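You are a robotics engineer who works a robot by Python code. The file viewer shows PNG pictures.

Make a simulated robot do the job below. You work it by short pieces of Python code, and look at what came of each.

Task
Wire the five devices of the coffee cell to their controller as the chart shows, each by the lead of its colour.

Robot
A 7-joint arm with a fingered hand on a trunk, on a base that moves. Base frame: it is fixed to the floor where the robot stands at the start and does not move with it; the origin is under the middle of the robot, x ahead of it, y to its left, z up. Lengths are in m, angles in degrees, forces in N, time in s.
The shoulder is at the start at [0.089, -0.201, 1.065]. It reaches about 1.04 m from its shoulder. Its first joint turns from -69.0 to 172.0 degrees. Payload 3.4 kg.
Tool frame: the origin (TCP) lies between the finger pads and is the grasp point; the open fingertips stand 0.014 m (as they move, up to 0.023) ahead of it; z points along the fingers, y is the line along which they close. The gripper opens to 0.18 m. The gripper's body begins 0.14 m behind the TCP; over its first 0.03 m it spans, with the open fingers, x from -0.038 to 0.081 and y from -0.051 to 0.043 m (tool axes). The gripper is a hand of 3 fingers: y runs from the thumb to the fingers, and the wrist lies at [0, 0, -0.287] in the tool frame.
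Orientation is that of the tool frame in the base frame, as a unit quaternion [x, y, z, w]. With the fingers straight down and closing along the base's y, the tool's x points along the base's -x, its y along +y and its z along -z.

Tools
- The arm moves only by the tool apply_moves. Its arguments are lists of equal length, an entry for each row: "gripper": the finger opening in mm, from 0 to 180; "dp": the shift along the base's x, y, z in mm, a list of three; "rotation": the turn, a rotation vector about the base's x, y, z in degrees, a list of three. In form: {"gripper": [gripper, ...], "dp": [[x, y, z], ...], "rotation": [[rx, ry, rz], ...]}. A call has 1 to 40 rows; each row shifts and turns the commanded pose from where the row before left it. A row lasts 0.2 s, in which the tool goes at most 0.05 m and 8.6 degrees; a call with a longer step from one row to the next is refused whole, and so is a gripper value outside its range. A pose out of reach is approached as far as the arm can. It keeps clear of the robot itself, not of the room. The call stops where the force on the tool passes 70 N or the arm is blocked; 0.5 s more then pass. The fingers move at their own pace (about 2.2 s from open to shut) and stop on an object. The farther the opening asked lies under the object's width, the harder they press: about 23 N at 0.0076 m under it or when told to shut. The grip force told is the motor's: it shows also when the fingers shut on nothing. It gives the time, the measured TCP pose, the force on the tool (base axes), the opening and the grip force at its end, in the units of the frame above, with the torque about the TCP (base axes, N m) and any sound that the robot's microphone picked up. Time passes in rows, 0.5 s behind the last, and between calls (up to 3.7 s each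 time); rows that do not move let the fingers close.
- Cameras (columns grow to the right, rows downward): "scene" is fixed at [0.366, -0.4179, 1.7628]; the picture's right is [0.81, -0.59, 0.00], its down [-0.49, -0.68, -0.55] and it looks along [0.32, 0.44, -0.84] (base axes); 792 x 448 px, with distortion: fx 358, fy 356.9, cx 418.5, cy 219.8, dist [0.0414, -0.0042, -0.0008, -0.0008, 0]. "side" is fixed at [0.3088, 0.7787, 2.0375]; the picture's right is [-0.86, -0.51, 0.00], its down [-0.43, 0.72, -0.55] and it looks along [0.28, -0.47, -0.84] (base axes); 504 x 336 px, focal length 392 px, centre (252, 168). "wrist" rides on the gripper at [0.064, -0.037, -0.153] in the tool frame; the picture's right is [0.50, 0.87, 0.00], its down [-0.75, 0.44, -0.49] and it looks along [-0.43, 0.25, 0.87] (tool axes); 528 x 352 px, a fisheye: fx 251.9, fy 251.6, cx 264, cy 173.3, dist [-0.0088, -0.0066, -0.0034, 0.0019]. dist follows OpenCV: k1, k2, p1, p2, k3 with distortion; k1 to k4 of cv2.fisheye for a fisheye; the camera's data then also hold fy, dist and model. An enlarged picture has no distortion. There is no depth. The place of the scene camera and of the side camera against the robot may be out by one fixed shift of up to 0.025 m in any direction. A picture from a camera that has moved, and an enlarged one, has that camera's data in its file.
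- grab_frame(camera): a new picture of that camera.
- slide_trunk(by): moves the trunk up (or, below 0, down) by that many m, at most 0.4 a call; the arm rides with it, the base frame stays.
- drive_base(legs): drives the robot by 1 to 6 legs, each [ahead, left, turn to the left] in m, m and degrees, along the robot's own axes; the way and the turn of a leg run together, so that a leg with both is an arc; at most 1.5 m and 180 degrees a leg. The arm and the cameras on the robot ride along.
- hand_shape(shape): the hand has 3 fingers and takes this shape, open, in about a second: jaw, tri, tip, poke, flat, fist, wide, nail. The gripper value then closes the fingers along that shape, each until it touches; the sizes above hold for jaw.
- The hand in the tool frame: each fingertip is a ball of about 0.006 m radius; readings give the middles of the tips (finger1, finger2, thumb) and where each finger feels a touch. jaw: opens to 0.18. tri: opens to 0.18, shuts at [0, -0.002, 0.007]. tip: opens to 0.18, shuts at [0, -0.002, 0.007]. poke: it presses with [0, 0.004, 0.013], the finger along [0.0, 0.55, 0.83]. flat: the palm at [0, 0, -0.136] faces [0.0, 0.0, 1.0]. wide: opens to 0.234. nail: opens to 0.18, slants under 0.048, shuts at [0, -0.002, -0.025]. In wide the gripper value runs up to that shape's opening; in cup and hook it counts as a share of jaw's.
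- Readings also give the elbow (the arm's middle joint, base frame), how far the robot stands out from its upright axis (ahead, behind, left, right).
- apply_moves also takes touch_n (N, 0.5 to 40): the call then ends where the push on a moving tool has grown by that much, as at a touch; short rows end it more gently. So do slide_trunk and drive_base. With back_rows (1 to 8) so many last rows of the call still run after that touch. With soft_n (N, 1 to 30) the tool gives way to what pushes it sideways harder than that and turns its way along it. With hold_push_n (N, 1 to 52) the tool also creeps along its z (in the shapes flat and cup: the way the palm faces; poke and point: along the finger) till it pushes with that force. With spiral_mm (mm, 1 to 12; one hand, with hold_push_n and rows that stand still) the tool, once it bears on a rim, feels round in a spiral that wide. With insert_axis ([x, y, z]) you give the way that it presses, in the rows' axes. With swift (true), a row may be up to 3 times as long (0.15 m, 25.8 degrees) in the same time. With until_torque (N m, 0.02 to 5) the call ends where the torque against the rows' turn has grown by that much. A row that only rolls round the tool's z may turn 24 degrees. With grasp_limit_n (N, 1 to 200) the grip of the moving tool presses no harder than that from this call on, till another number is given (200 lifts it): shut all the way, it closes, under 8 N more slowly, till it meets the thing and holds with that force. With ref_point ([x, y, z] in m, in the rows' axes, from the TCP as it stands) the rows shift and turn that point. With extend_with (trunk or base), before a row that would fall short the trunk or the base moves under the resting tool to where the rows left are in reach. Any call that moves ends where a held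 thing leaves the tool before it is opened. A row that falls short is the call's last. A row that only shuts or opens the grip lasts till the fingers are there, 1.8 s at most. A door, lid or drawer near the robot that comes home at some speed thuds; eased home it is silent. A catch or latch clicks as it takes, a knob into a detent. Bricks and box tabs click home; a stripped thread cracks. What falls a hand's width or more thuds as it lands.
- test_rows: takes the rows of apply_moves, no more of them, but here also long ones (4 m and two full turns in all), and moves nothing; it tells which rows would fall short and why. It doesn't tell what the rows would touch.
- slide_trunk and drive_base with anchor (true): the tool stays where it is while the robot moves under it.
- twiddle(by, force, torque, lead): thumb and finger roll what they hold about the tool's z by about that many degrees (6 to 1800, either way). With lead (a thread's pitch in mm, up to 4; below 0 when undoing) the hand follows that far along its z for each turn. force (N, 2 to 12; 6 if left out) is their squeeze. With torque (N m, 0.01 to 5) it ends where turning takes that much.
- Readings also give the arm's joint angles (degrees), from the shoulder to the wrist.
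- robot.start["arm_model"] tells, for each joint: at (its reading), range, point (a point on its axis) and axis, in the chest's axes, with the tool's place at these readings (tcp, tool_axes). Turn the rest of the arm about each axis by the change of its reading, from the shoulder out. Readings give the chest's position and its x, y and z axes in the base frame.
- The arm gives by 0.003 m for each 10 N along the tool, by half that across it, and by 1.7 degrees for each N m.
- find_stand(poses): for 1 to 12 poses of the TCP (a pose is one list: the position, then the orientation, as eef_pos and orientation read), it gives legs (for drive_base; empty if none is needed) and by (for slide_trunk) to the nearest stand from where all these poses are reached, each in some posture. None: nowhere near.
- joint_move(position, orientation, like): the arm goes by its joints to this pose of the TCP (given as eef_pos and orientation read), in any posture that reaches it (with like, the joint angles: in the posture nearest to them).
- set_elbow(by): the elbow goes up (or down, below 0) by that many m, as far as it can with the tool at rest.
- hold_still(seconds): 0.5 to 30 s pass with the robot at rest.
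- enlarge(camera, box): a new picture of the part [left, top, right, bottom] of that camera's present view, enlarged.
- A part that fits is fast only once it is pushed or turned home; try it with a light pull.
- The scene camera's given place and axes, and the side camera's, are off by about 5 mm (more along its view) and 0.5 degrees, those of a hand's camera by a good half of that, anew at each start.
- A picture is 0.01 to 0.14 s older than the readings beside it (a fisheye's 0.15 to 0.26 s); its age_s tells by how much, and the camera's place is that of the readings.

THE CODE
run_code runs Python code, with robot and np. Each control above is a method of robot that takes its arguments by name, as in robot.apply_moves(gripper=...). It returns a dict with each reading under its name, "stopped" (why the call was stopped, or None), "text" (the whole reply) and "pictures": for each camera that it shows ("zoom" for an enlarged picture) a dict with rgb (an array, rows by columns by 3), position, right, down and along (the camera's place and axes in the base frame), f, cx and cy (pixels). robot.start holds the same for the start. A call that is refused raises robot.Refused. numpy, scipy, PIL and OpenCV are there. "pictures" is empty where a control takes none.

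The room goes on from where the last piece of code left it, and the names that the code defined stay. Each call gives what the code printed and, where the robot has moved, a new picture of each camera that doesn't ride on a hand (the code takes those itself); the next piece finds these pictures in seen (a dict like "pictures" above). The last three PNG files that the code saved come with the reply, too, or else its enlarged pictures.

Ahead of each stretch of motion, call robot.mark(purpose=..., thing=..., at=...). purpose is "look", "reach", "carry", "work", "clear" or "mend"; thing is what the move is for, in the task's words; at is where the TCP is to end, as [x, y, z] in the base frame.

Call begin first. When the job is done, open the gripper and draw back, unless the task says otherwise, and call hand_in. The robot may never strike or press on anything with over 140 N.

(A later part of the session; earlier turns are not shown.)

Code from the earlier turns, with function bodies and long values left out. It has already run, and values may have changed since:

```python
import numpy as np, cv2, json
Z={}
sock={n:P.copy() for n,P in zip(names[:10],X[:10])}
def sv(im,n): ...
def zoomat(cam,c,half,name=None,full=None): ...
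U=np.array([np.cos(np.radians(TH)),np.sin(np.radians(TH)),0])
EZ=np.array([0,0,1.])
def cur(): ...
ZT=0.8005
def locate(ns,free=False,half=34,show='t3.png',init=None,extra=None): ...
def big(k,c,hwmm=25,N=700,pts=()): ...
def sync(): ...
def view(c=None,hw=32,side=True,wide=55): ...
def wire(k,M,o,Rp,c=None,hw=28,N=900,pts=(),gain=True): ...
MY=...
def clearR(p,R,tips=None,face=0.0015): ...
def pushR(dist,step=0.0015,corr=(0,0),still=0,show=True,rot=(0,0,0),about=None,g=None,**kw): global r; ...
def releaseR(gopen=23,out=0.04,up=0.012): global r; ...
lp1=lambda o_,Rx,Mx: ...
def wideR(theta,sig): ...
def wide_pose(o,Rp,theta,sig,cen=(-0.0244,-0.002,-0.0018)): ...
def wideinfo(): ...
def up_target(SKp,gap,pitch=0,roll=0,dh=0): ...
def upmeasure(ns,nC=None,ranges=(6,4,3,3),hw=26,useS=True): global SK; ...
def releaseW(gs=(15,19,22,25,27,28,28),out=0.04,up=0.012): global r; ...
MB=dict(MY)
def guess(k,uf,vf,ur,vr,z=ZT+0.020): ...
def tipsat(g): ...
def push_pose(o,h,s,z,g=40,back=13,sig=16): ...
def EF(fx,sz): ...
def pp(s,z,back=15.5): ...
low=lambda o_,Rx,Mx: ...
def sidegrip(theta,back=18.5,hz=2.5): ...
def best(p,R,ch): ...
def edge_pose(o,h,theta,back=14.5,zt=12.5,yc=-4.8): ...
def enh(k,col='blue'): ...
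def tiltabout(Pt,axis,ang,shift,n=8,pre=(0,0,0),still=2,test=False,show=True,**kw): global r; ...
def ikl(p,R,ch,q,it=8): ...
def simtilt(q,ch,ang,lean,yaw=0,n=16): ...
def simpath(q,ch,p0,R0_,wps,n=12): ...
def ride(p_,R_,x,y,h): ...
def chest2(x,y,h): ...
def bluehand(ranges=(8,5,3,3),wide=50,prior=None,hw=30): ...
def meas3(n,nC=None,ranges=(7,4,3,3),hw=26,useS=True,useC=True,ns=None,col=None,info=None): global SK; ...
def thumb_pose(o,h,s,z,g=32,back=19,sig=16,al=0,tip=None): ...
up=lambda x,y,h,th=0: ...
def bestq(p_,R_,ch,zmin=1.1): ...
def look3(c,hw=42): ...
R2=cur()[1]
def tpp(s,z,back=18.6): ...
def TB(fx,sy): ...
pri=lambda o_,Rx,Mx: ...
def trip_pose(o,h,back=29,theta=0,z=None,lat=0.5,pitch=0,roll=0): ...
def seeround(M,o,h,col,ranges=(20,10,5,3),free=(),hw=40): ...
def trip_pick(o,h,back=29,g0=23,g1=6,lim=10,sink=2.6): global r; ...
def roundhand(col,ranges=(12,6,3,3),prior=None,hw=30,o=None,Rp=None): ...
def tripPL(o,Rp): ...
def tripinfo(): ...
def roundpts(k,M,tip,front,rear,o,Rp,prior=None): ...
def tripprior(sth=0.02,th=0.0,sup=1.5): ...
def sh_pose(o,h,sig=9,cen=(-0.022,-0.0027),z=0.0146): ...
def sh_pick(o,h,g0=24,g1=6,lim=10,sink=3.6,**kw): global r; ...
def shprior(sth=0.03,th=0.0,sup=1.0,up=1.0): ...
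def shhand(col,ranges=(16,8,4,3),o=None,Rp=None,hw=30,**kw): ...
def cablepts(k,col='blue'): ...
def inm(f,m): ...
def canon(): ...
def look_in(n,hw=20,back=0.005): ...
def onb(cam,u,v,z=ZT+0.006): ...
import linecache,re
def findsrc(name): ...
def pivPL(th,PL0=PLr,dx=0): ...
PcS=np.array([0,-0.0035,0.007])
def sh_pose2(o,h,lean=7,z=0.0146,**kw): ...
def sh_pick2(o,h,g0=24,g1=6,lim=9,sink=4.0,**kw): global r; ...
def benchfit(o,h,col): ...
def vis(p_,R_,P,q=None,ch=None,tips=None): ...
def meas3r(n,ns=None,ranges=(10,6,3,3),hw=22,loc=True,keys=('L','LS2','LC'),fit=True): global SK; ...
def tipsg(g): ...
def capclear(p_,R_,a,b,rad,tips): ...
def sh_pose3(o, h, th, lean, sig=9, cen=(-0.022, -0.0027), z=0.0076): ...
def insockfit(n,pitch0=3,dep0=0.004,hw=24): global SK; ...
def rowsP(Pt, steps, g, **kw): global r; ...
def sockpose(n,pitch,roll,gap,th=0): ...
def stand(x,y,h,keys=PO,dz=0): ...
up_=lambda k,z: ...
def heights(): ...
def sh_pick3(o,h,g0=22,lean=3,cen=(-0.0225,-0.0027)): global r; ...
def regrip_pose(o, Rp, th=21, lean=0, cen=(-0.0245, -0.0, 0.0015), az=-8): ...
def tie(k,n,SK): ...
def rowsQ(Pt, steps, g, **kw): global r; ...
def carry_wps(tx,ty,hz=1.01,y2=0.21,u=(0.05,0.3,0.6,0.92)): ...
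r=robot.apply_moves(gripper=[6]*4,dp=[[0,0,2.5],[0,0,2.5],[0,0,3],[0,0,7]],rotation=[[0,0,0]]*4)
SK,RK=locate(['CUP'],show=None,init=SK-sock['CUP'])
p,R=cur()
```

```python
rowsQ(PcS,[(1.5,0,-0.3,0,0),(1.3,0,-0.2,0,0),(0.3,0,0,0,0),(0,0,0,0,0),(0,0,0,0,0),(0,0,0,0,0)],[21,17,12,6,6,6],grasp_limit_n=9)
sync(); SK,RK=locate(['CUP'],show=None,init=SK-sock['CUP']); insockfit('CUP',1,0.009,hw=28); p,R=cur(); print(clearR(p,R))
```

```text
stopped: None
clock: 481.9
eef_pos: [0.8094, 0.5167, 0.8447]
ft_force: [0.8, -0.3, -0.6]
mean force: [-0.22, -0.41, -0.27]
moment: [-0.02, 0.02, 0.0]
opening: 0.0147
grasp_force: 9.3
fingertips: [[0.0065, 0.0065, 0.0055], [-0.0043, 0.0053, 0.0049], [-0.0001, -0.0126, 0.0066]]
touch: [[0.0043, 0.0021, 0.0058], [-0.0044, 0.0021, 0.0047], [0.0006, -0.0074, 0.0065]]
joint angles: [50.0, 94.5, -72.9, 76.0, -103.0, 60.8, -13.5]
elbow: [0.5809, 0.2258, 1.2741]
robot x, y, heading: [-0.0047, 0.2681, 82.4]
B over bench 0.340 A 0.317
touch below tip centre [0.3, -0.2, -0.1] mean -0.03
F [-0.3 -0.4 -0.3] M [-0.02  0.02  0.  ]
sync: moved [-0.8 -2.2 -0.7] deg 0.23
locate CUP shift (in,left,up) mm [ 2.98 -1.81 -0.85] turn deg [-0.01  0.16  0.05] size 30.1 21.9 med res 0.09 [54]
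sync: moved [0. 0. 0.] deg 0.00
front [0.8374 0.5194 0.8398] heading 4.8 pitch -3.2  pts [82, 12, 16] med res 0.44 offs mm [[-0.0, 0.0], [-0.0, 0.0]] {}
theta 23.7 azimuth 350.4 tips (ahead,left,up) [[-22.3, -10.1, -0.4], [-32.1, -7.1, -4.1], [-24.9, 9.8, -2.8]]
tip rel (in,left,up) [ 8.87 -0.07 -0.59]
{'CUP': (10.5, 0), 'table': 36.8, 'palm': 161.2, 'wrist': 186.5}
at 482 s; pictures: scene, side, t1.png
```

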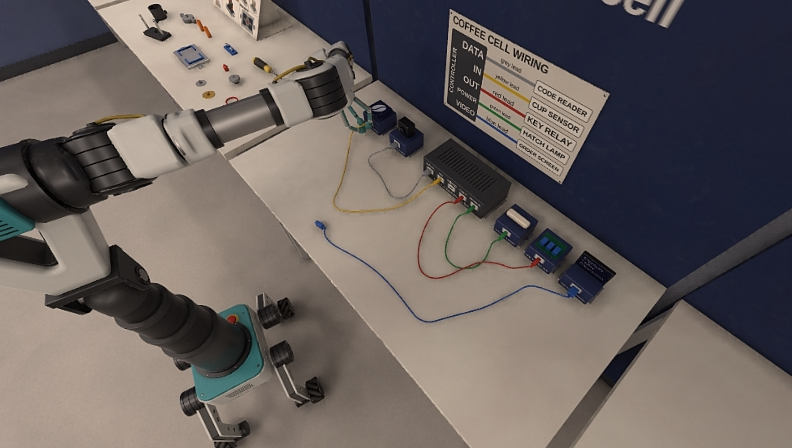

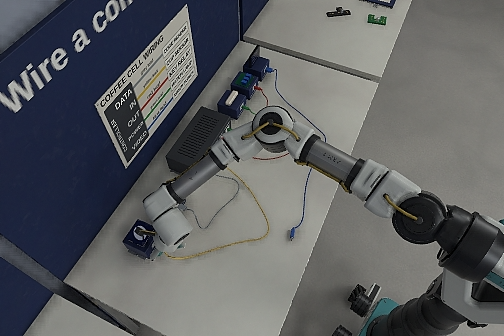

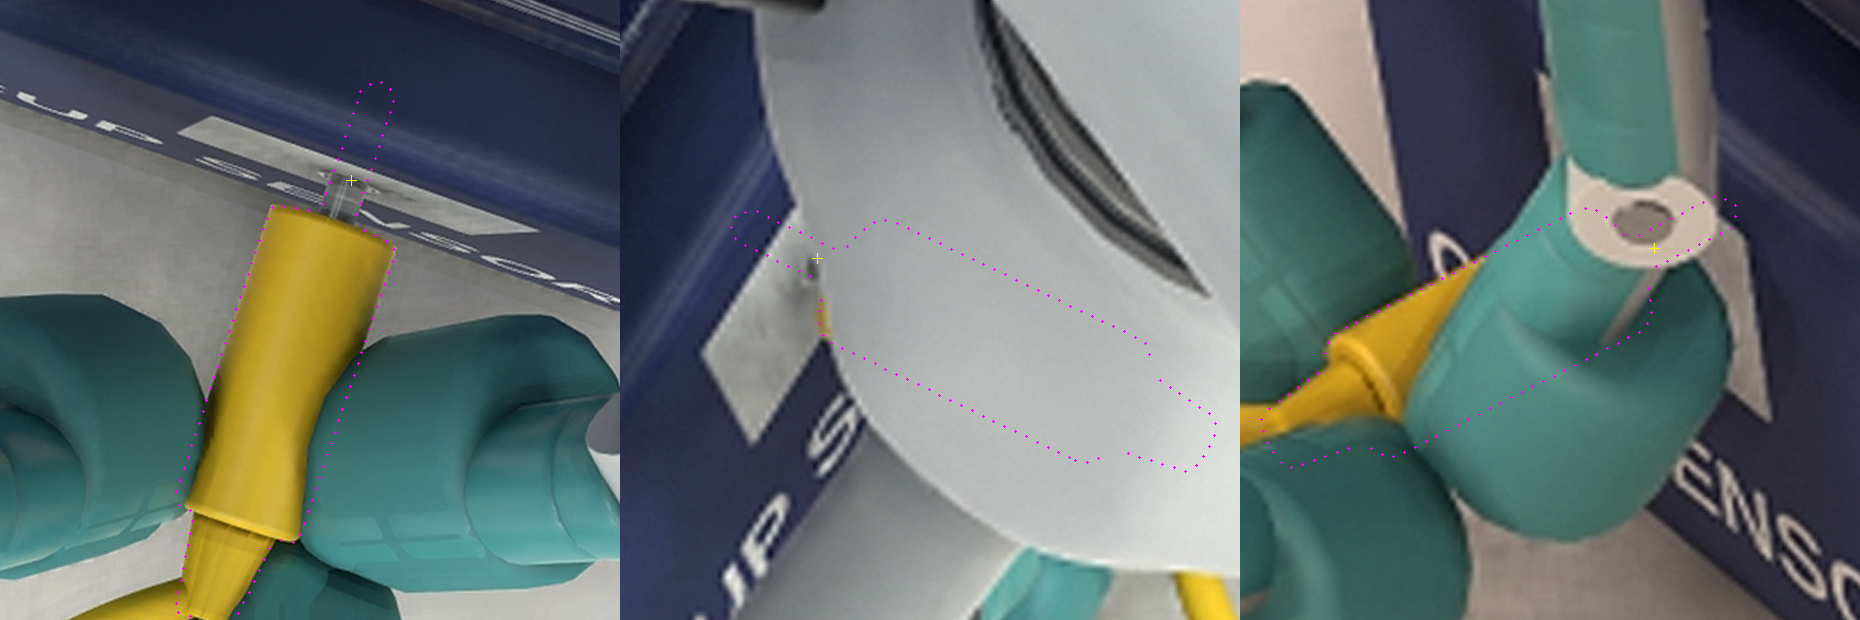

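```python
robot.mark(purpose='work',thing='yellow plug into CUP SENSOR socket',at=(cur()[0]+U*0.005).tolist())
rowsQ(PcS,[(0.9,-0.3,-0.3,0.4,0),(1.4,-0.2,-0.3,0.4,0)]+[(1.4,0,0,0,0)]*7,[6]*9,grasp_limit_n=15,touch_n=14)
view(hw=30)
```

```text
stopped: stopped in row 9: the force on the tool changed by as much as was asked; the commanded pose now lies on the row's line, as far along as the tool got
clock: 484.2
eef_pos: [0.8117, 0.5169, 0.8428]
ft_force: [-3.6, 0.6, 0.6]
moment: [0.0, 0.01, 0.07]
opening: 0.0147
grasp_force: 15.2
fingertips: [[0.0044, 0.0066, 0.0051], [-0.0043, 0.0053, 0.0049], [0.0003, -0.0111, 0.0057]]
touch: [[0.0024, 0.0031, 0.005], [-0.0019, 0.0042, 0.0038], [0.0009, -0.0079, 0.0044]]
joint angles: [49.6, 94.1, -72.8, 75.3, -103.4, 60.2, -13.5]
elbow: [0.5796, 0.2295, 1.2737]
robot x, y, heading: [-0.0043, 0.2681, 82.4]
B over bench 0.338 A 0.314
touch below tip centre [-0.1, -1.1, -1.3] mean -0.95
F [-3.5  1.   0.6] M [0.   0.01 0.07]
at 484 s; pictures: scene, side, t1.png
```

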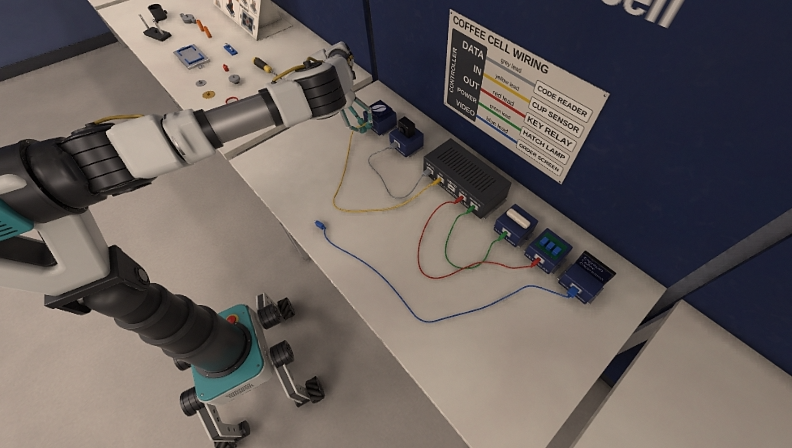

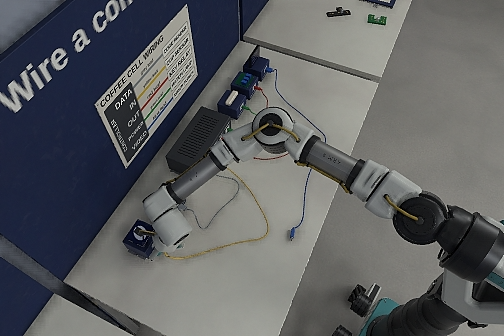

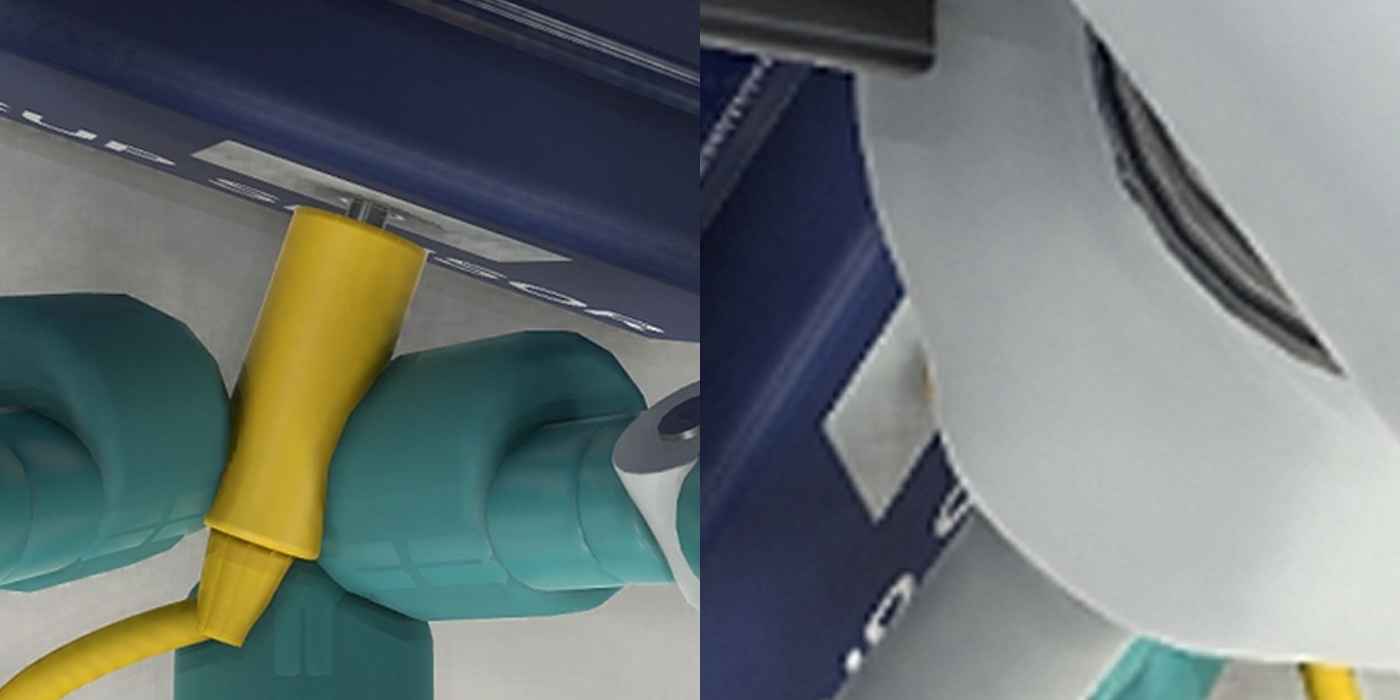

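```python
rowsQ(PcS,[(1.0,0.4,0.2,0,0),(1.4,0.2,0.1,0,0)]+[(1.4,0,0,0,0)]*6,[6]*8,grasp_limit_n=18,touch_n=15.5)
view(hw=30)
```

```text
stopped: None
clock: 486.2
eef_pos: [0.8152, 0.5195, 0.8428]
ft_force: [-16.5, -1.2, -0.2]
moment: [0.01, 0.13, 0.09]
opening: 0.0141
grasp_force: 18.5
fingertips: [[0.0039, 0.0086, 0.0041], [-0.0061, 0.0055, 0.0046], [0.0001, -0.0098, 0.0054]]
touch: [[0.0005, 0.005, 0.0049], [-0.0032, 0.0041, 0.0052], [0.0011, -0.007, 0.0054]]
joint angles: [49.6, 93.4, -72.6, 73.2, -102.3, 60.3, -15.6]
elbow: [0.5766, 0.2345, 1.2702]
robot x, y, heading: [-0.0047, 0.2681, 82.4]
heard: snap
B over bench 0.338 A 0.315
touch below tip centre [0.8, 0.6, 0.0] mean 0.35
F [-16.5   0.6  -0.2] M [0.02 0.13 0.09]
at 486 s; pictures: scene, side, t1.png
```

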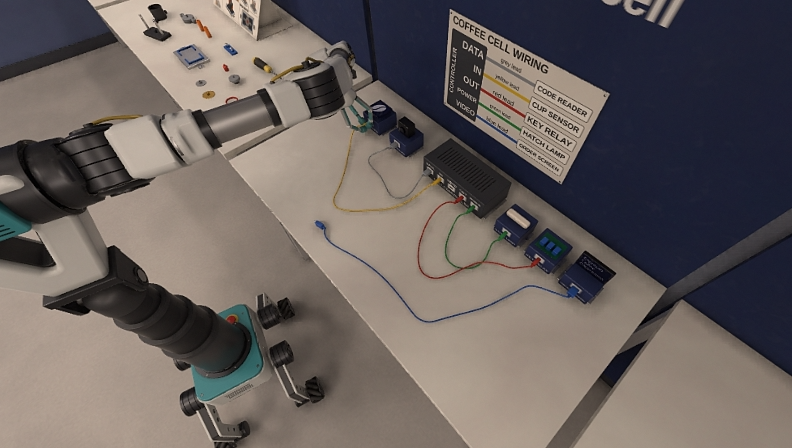

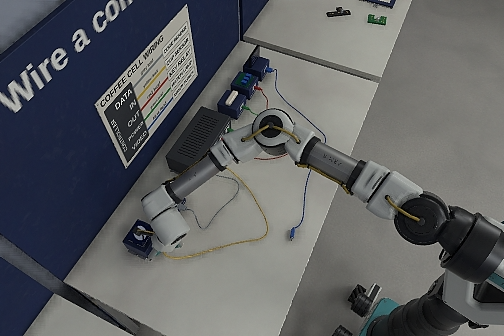

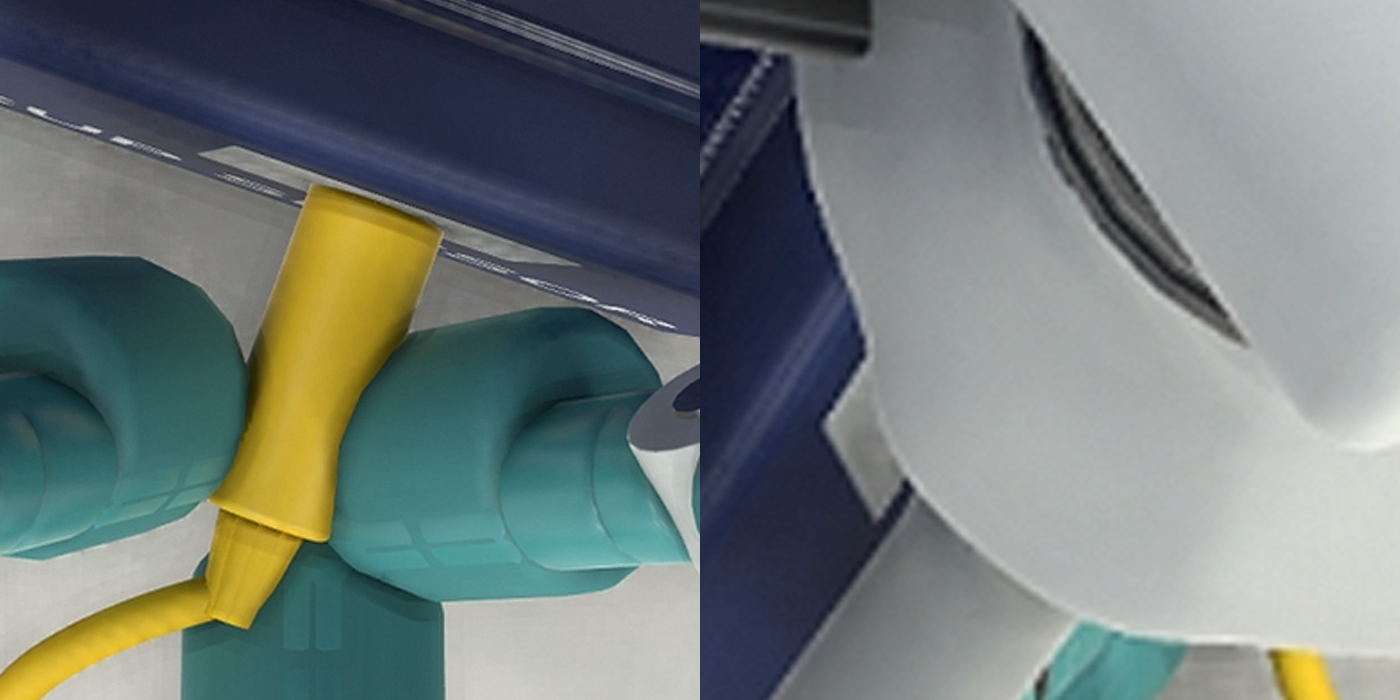

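```python
pushR(-0.0152,step=0.0031,still=2); view(hw=30)
c=np.array([0.478,0.245,ZT+0.01]); Z['A1']=zoomat('scene',c,18); Z['A2']=zoomat('side',c,18)
sv(np.hstack([wire(k,None,c,R2,c=c,hw=45,N=850) for k in ('A1','A2')]),'t2.png')
```

```text
stopped: None
clock: 487.7
eef_pos: [0.8118, 0.5159, 0.8424]
ft_force: [5.1, -0.1, 0.5]
mean force: [4.57, 0.23, 0.27]
moment: [0.01, -0.04, -0.01]
opening: 0.0131
grasp_force: 17.7
fingertips: [[0.0053, 0.0073, 0.0059], [-0.0027, 0.0037, 0.0051], [-0.0006, -0.0107, 0.0063]]
touch: [[0.003, 0.0046, 0.0048], -, [0.001, -0.0077, 0.0057]]
joint angles: [49.3, 94.5, -72.4, 76.3, -104.1, 60.4, -12.5]
elbow: [0.5809, 0.225, 1.274]
robot x, y, heading: [-0.0045, 0.2681, 82.4]
B over bench 0.338 A 0.314
F(in,left,up) [ 4.6 -0.3  0.3] M [ 0.01 -0.04 -0.01]
at 488 s; pictures: scene, side, t1.png, t2.png
```

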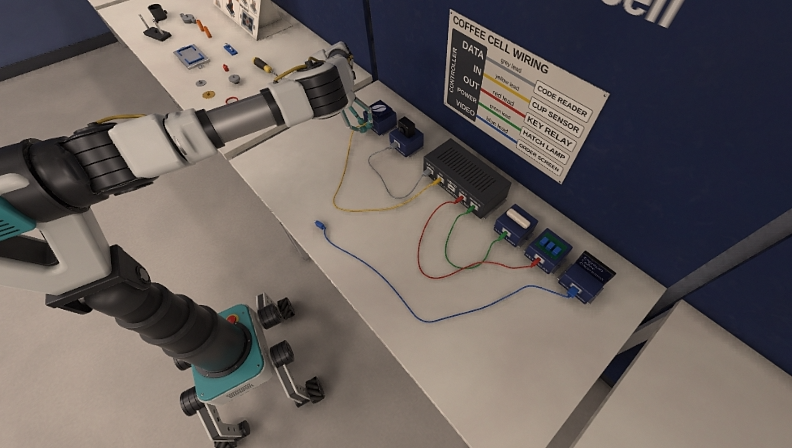

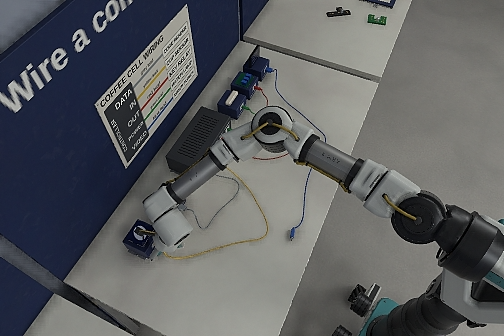

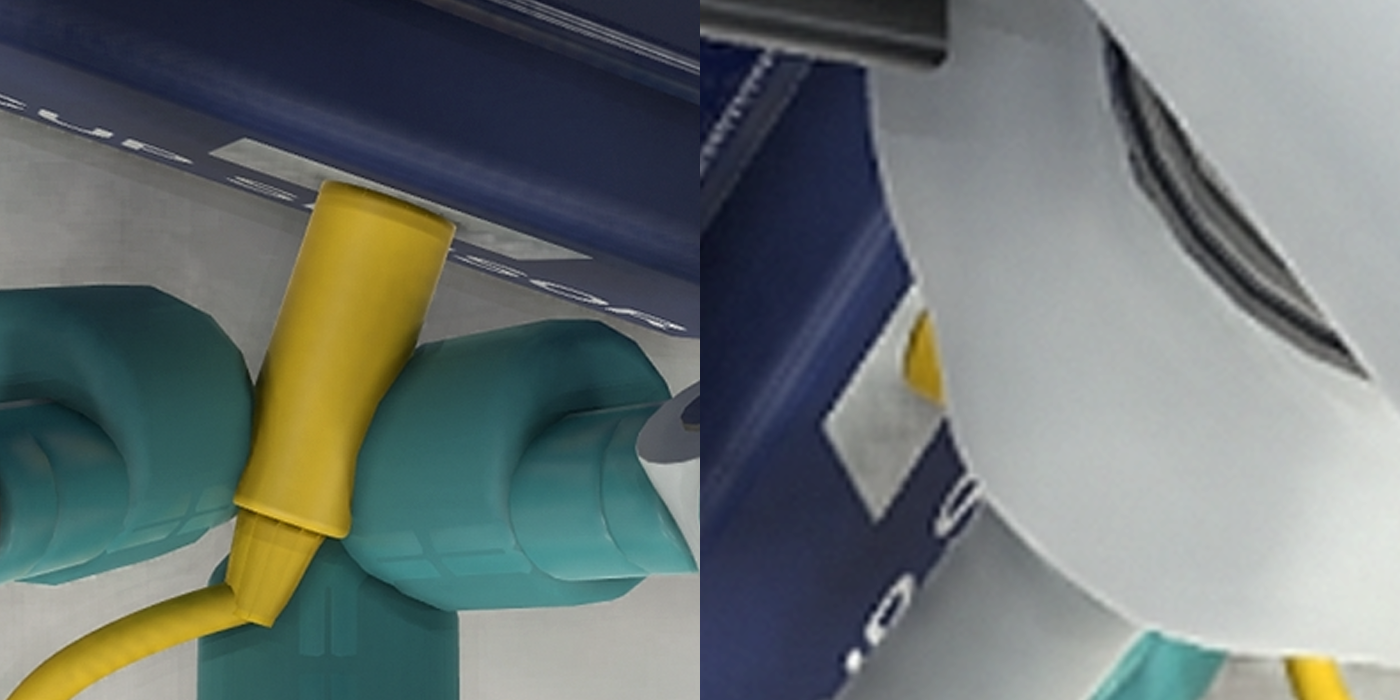

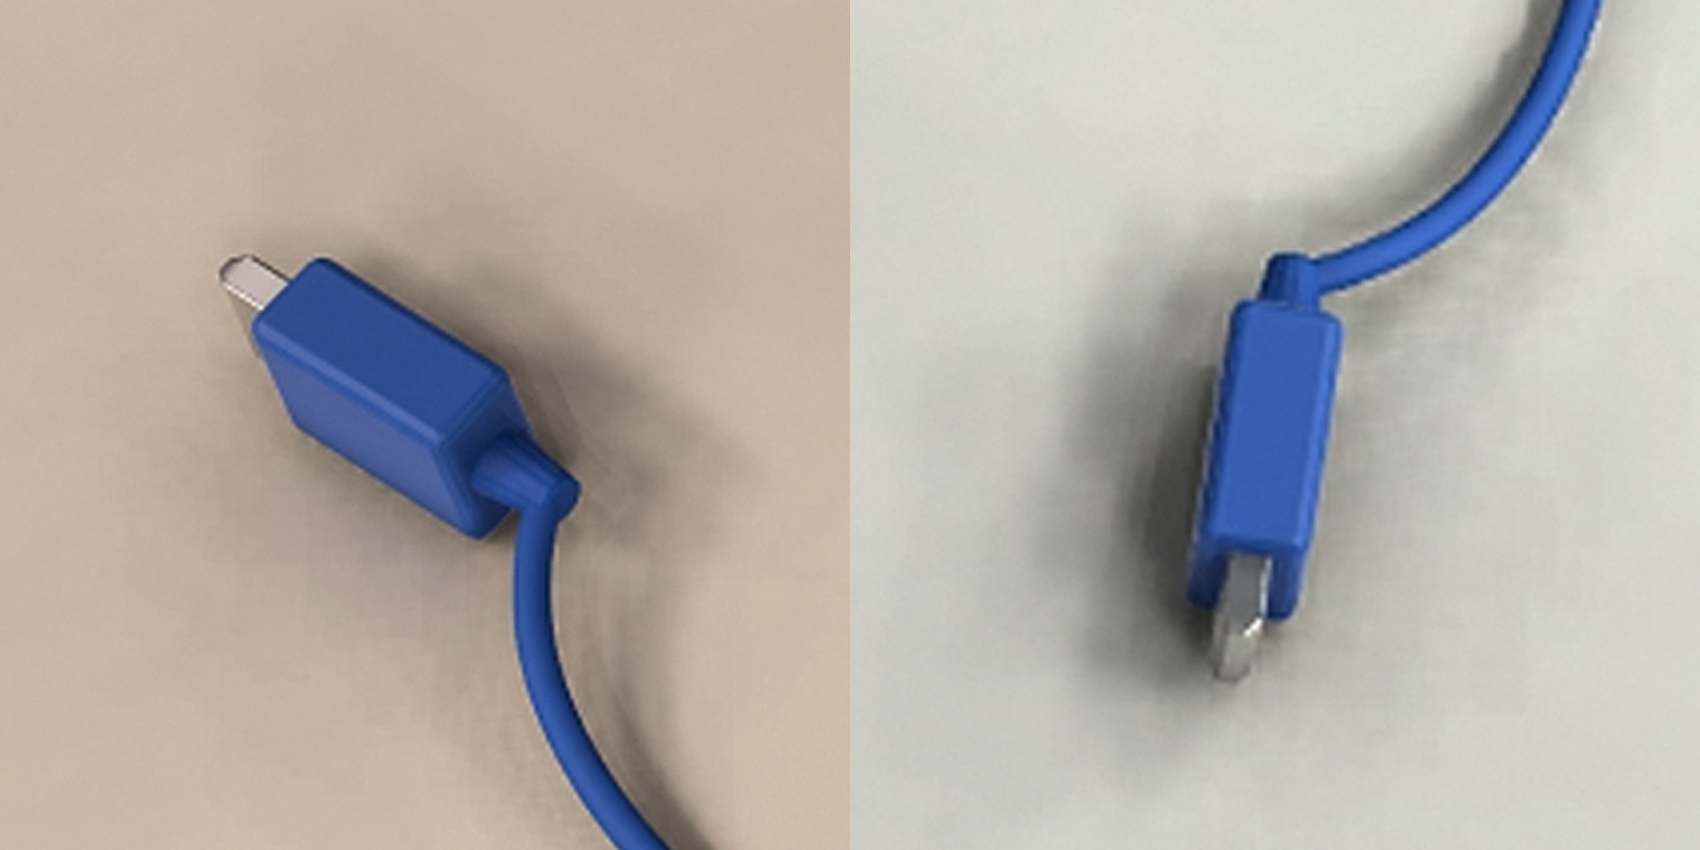

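```python
for n in ['onedge','thumb_pose','bluehand','wideinfo','releaseW','parts','tipsat']: print(findsrc(n))
print(MB,MY)
ks=[k for k,v in linecache.cache.items() if len(v)>=3 and k.startswith('code')]
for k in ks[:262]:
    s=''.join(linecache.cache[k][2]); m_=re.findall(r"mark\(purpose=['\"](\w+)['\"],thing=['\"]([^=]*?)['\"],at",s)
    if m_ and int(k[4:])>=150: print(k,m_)
```

```text
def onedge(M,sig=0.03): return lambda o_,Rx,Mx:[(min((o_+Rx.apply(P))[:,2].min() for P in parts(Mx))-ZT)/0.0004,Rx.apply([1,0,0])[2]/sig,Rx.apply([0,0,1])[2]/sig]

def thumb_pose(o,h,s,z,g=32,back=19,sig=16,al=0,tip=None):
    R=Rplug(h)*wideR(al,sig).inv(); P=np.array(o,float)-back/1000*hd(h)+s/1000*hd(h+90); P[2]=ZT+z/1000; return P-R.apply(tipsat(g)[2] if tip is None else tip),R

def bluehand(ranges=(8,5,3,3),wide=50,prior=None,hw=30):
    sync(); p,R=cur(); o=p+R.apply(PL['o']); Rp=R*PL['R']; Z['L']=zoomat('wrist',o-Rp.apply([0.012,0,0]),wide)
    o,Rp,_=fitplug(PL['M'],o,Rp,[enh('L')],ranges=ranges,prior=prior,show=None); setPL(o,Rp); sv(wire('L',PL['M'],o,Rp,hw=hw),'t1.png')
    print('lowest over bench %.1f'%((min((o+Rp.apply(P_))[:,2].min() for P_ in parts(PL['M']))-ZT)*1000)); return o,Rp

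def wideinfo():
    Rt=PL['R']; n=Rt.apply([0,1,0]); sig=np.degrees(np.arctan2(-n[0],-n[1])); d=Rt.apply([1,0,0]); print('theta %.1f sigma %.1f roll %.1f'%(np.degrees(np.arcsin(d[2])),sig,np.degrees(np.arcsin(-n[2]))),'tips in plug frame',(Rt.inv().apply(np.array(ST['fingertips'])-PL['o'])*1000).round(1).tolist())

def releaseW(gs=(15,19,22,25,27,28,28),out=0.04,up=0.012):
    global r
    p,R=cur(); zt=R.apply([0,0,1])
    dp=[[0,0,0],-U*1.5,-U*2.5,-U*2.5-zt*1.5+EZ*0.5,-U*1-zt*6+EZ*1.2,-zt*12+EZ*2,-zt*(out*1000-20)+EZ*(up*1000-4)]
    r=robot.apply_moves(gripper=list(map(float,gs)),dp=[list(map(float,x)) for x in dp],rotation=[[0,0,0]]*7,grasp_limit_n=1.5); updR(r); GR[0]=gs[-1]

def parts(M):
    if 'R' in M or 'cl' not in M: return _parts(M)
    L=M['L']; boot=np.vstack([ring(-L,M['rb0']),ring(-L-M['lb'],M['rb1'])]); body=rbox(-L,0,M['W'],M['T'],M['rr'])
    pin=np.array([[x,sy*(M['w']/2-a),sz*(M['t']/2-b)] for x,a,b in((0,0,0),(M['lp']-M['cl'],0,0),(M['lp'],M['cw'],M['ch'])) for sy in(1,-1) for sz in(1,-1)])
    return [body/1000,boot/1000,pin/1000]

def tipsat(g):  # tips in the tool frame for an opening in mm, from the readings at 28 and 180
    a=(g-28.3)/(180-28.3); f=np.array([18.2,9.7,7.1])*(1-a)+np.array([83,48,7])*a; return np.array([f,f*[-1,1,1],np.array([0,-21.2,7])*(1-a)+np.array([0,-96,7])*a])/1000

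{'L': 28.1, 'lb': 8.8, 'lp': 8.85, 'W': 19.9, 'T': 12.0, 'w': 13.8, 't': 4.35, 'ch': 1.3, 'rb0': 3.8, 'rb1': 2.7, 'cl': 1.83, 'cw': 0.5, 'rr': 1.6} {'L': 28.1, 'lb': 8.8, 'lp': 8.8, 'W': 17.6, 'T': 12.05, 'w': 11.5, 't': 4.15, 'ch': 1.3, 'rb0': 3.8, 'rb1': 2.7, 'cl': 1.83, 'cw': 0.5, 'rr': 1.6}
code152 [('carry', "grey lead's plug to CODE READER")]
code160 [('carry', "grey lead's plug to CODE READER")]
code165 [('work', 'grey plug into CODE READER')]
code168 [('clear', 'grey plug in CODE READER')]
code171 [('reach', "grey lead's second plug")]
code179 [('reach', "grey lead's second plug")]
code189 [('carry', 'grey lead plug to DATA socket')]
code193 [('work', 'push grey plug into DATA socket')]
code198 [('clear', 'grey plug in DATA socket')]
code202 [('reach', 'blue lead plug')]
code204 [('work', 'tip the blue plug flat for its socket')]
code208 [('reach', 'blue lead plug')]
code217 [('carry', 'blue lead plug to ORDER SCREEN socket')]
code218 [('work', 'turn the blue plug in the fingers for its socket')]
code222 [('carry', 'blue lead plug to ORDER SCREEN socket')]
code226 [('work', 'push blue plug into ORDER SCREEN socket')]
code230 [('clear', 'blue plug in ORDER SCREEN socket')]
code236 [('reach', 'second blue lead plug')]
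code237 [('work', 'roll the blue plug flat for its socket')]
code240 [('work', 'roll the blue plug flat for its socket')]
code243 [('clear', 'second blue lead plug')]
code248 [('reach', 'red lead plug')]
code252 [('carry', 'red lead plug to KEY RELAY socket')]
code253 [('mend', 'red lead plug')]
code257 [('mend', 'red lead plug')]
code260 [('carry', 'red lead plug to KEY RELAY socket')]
at 488 s; pictures: none, as the robot has not moved
```

```python
for n in ['releaseR','goR','wide_pose','thumb_pose','tipsat','tipsg','clearR','capclear','up_target','upmeasure']:
    try:
        findsrc(n)
    except Exception as e:
        print(n,e)
    print('-----')
```

```text
-----
-----
-----
-----
-----
-----
-----
-----
-----
-----
at 488 s; pictures: none, as the robot has not moved
```

```python
for n in ['releaseR','goR','wide_pose','thumb_pose','tipsat','tipsg','clearR','capclear','up_target','upmeasure']:
    try:
        print(findsrc(n))
    except Exception as e:
        print(n,e)
    print('-----')
```

```text
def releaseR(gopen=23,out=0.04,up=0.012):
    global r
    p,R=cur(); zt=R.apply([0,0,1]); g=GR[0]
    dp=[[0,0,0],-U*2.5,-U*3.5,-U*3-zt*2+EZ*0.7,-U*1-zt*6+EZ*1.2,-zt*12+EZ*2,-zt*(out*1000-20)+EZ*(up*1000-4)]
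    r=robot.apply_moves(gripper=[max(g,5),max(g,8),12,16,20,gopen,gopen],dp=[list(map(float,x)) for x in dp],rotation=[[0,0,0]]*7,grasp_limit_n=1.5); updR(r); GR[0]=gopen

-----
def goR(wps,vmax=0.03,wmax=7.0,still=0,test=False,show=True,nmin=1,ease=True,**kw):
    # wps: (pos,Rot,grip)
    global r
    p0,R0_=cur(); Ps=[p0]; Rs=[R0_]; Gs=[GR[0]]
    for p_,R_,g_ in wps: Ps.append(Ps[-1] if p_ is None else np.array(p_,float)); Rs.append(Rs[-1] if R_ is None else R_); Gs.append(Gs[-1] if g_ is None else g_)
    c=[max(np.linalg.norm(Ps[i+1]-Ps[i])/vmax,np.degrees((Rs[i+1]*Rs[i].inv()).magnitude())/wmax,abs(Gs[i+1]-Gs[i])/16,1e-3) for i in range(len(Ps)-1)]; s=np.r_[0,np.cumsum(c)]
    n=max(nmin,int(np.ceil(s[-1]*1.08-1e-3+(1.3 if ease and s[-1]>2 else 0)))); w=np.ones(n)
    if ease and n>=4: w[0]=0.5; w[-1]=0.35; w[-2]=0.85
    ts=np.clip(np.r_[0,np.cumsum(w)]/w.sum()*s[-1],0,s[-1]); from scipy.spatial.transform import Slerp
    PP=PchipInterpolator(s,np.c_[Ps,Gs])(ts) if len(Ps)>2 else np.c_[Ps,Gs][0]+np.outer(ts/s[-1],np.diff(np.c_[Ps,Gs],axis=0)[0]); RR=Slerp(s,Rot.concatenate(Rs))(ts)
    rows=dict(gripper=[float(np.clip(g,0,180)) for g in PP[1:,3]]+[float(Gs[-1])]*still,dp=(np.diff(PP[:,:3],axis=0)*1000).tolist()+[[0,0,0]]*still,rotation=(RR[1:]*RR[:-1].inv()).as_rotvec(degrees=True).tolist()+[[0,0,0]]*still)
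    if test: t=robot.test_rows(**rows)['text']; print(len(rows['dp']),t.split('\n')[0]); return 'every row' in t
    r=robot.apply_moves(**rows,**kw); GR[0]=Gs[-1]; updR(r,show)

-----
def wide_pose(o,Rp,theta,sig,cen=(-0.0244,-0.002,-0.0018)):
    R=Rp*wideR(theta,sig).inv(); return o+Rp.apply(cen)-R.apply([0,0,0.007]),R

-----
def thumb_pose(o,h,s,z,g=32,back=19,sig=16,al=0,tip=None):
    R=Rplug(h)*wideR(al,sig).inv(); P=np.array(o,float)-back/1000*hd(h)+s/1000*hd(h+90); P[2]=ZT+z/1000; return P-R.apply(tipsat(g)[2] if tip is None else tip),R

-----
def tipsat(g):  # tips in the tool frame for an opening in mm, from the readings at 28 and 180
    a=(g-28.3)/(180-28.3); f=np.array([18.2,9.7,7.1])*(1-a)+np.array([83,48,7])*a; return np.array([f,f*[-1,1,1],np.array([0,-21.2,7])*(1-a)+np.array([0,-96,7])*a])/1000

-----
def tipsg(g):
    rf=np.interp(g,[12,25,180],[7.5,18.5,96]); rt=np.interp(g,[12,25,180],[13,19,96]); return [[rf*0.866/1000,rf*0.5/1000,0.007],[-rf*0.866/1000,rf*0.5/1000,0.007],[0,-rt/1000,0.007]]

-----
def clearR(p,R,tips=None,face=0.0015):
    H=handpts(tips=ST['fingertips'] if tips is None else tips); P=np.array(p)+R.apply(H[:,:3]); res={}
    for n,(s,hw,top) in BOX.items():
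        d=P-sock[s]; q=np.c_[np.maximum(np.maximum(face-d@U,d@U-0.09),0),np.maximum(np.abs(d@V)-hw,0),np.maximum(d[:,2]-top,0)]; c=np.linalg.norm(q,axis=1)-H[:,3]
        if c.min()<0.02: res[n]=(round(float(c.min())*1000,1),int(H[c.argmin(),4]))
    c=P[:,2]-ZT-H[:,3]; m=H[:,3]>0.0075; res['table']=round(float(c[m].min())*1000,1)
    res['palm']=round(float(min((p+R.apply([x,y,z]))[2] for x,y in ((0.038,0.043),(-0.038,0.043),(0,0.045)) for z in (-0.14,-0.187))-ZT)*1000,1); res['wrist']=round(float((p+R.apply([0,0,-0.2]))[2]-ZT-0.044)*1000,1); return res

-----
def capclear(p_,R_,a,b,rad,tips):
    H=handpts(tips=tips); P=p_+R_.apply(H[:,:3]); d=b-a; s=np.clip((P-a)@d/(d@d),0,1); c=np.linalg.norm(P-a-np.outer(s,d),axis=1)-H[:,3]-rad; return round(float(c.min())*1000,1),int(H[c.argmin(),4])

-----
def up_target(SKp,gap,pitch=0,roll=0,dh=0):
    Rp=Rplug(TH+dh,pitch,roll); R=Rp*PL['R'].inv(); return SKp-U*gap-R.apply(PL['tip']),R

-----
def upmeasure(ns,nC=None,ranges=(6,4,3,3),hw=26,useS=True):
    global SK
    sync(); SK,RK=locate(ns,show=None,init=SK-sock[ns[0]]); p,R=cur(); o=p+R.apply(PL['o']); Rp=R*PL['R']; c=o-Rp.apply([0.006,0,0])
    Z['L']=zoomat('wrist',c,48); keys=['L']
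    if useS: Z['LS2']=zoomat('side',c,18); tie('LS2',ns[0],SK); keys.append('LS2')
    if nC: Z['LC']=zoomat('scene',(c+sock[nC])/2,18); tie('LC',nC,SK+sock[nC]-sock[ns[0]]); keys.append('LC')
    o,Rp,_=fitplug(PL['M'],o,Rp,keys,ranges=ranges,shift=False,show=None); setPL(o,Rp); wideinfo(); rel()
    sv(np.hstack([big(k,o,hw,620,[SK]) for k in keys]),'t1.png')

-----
at 488 s; pictures: none, as the robot has not moved
```

```python
p,R=cur(); zt=R.apply([0,0,1])
robot.mark(purpose='clear',thing='yellow plug in the cup sensor',at=list(map(float,p-U*0.01-zt*0.05+EZ*0.02)))
releaseR(28,out=0.05,up=0.02)
print(r['text'][:700])
c=np.array([0.478,0.245,ZT+0.01])
Z['A1']=zoomat('scene',c,45); Z['A2']=zoomat('side',c,45)
Z['C1']=zoomat('side',sock['CUP']-U*0.02,30)
sv(np.hstack([big('A1',c,45,700,[]),big('A2',c,45,700,[])]),'t1.png')
sv(big('C1',sock['CUP']-U*0.02,50,700,[sock['CUP']]),'t2.png')
```

```text
stopped: None
clock: 490.4
eef_pos: [0.7827, 0.5179, 0.9079]
ft_force: [0.6, 0.6, -0.1]
moment: [-0.01, 0.04, -0.04]
opening: 0.0275
grasp_force: 0.0
fingertips: [[0.0172, 0.0096, 0.0071], [-0.0167, 0.0103, 0.0073], [0.0, -0.0201, 0.0071]]
joint angles: [51.1, 99.4, -66.7, 85.0, -104.5, 68.9, -10.3]
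elbow: [0.5735, 0.2014, 1.2992]
robot x, y, heading: [-0.0044, 0.2681, 82.4]
B over bench 0.404 A 0.379
clock: 490.4
eef_pos: [0.7827, 0.5179, 0.9079]
orientation: [0.982, -0.035, 0.185, 0.007]
ft_force: [0.6, 0.6, -0.1]
moment: [-0.01, 0.04, -0.04]
opening: 0.0275
grasp_force: 0.0
shape: jaw
fingertips: [[0.0172, 0.0096, 0.0071], [-0.0167, 0.0103, 0.0073], [0.0, -0.0201, 0.0071]]
joint angles: [51.1, 99.4, -66.7, 85.0, -104.5, 68.9, -10.3]
elbow: [0.5735, 0.2014, 1.2992]
joints allow a turn about the tool's z of: [180.0, -160.0]
trunk travel left (down, up): [-0.374, 0.168]
robot x, y, heading: [-0.0044, 0.2681, 82.4]
stands out: [0.422, 0.276, 0.271, 0.793]
chest position: [0.0021, 0.277, 1.2674]
chest axes: [[0.1304, 0.9911, -0.0257], [-0.9914, 0.1306, 0.0072], [0.0105, 0.0245, 0.9996]]
at 490 s; pictures: scene, side, t1.png, t2.png
```

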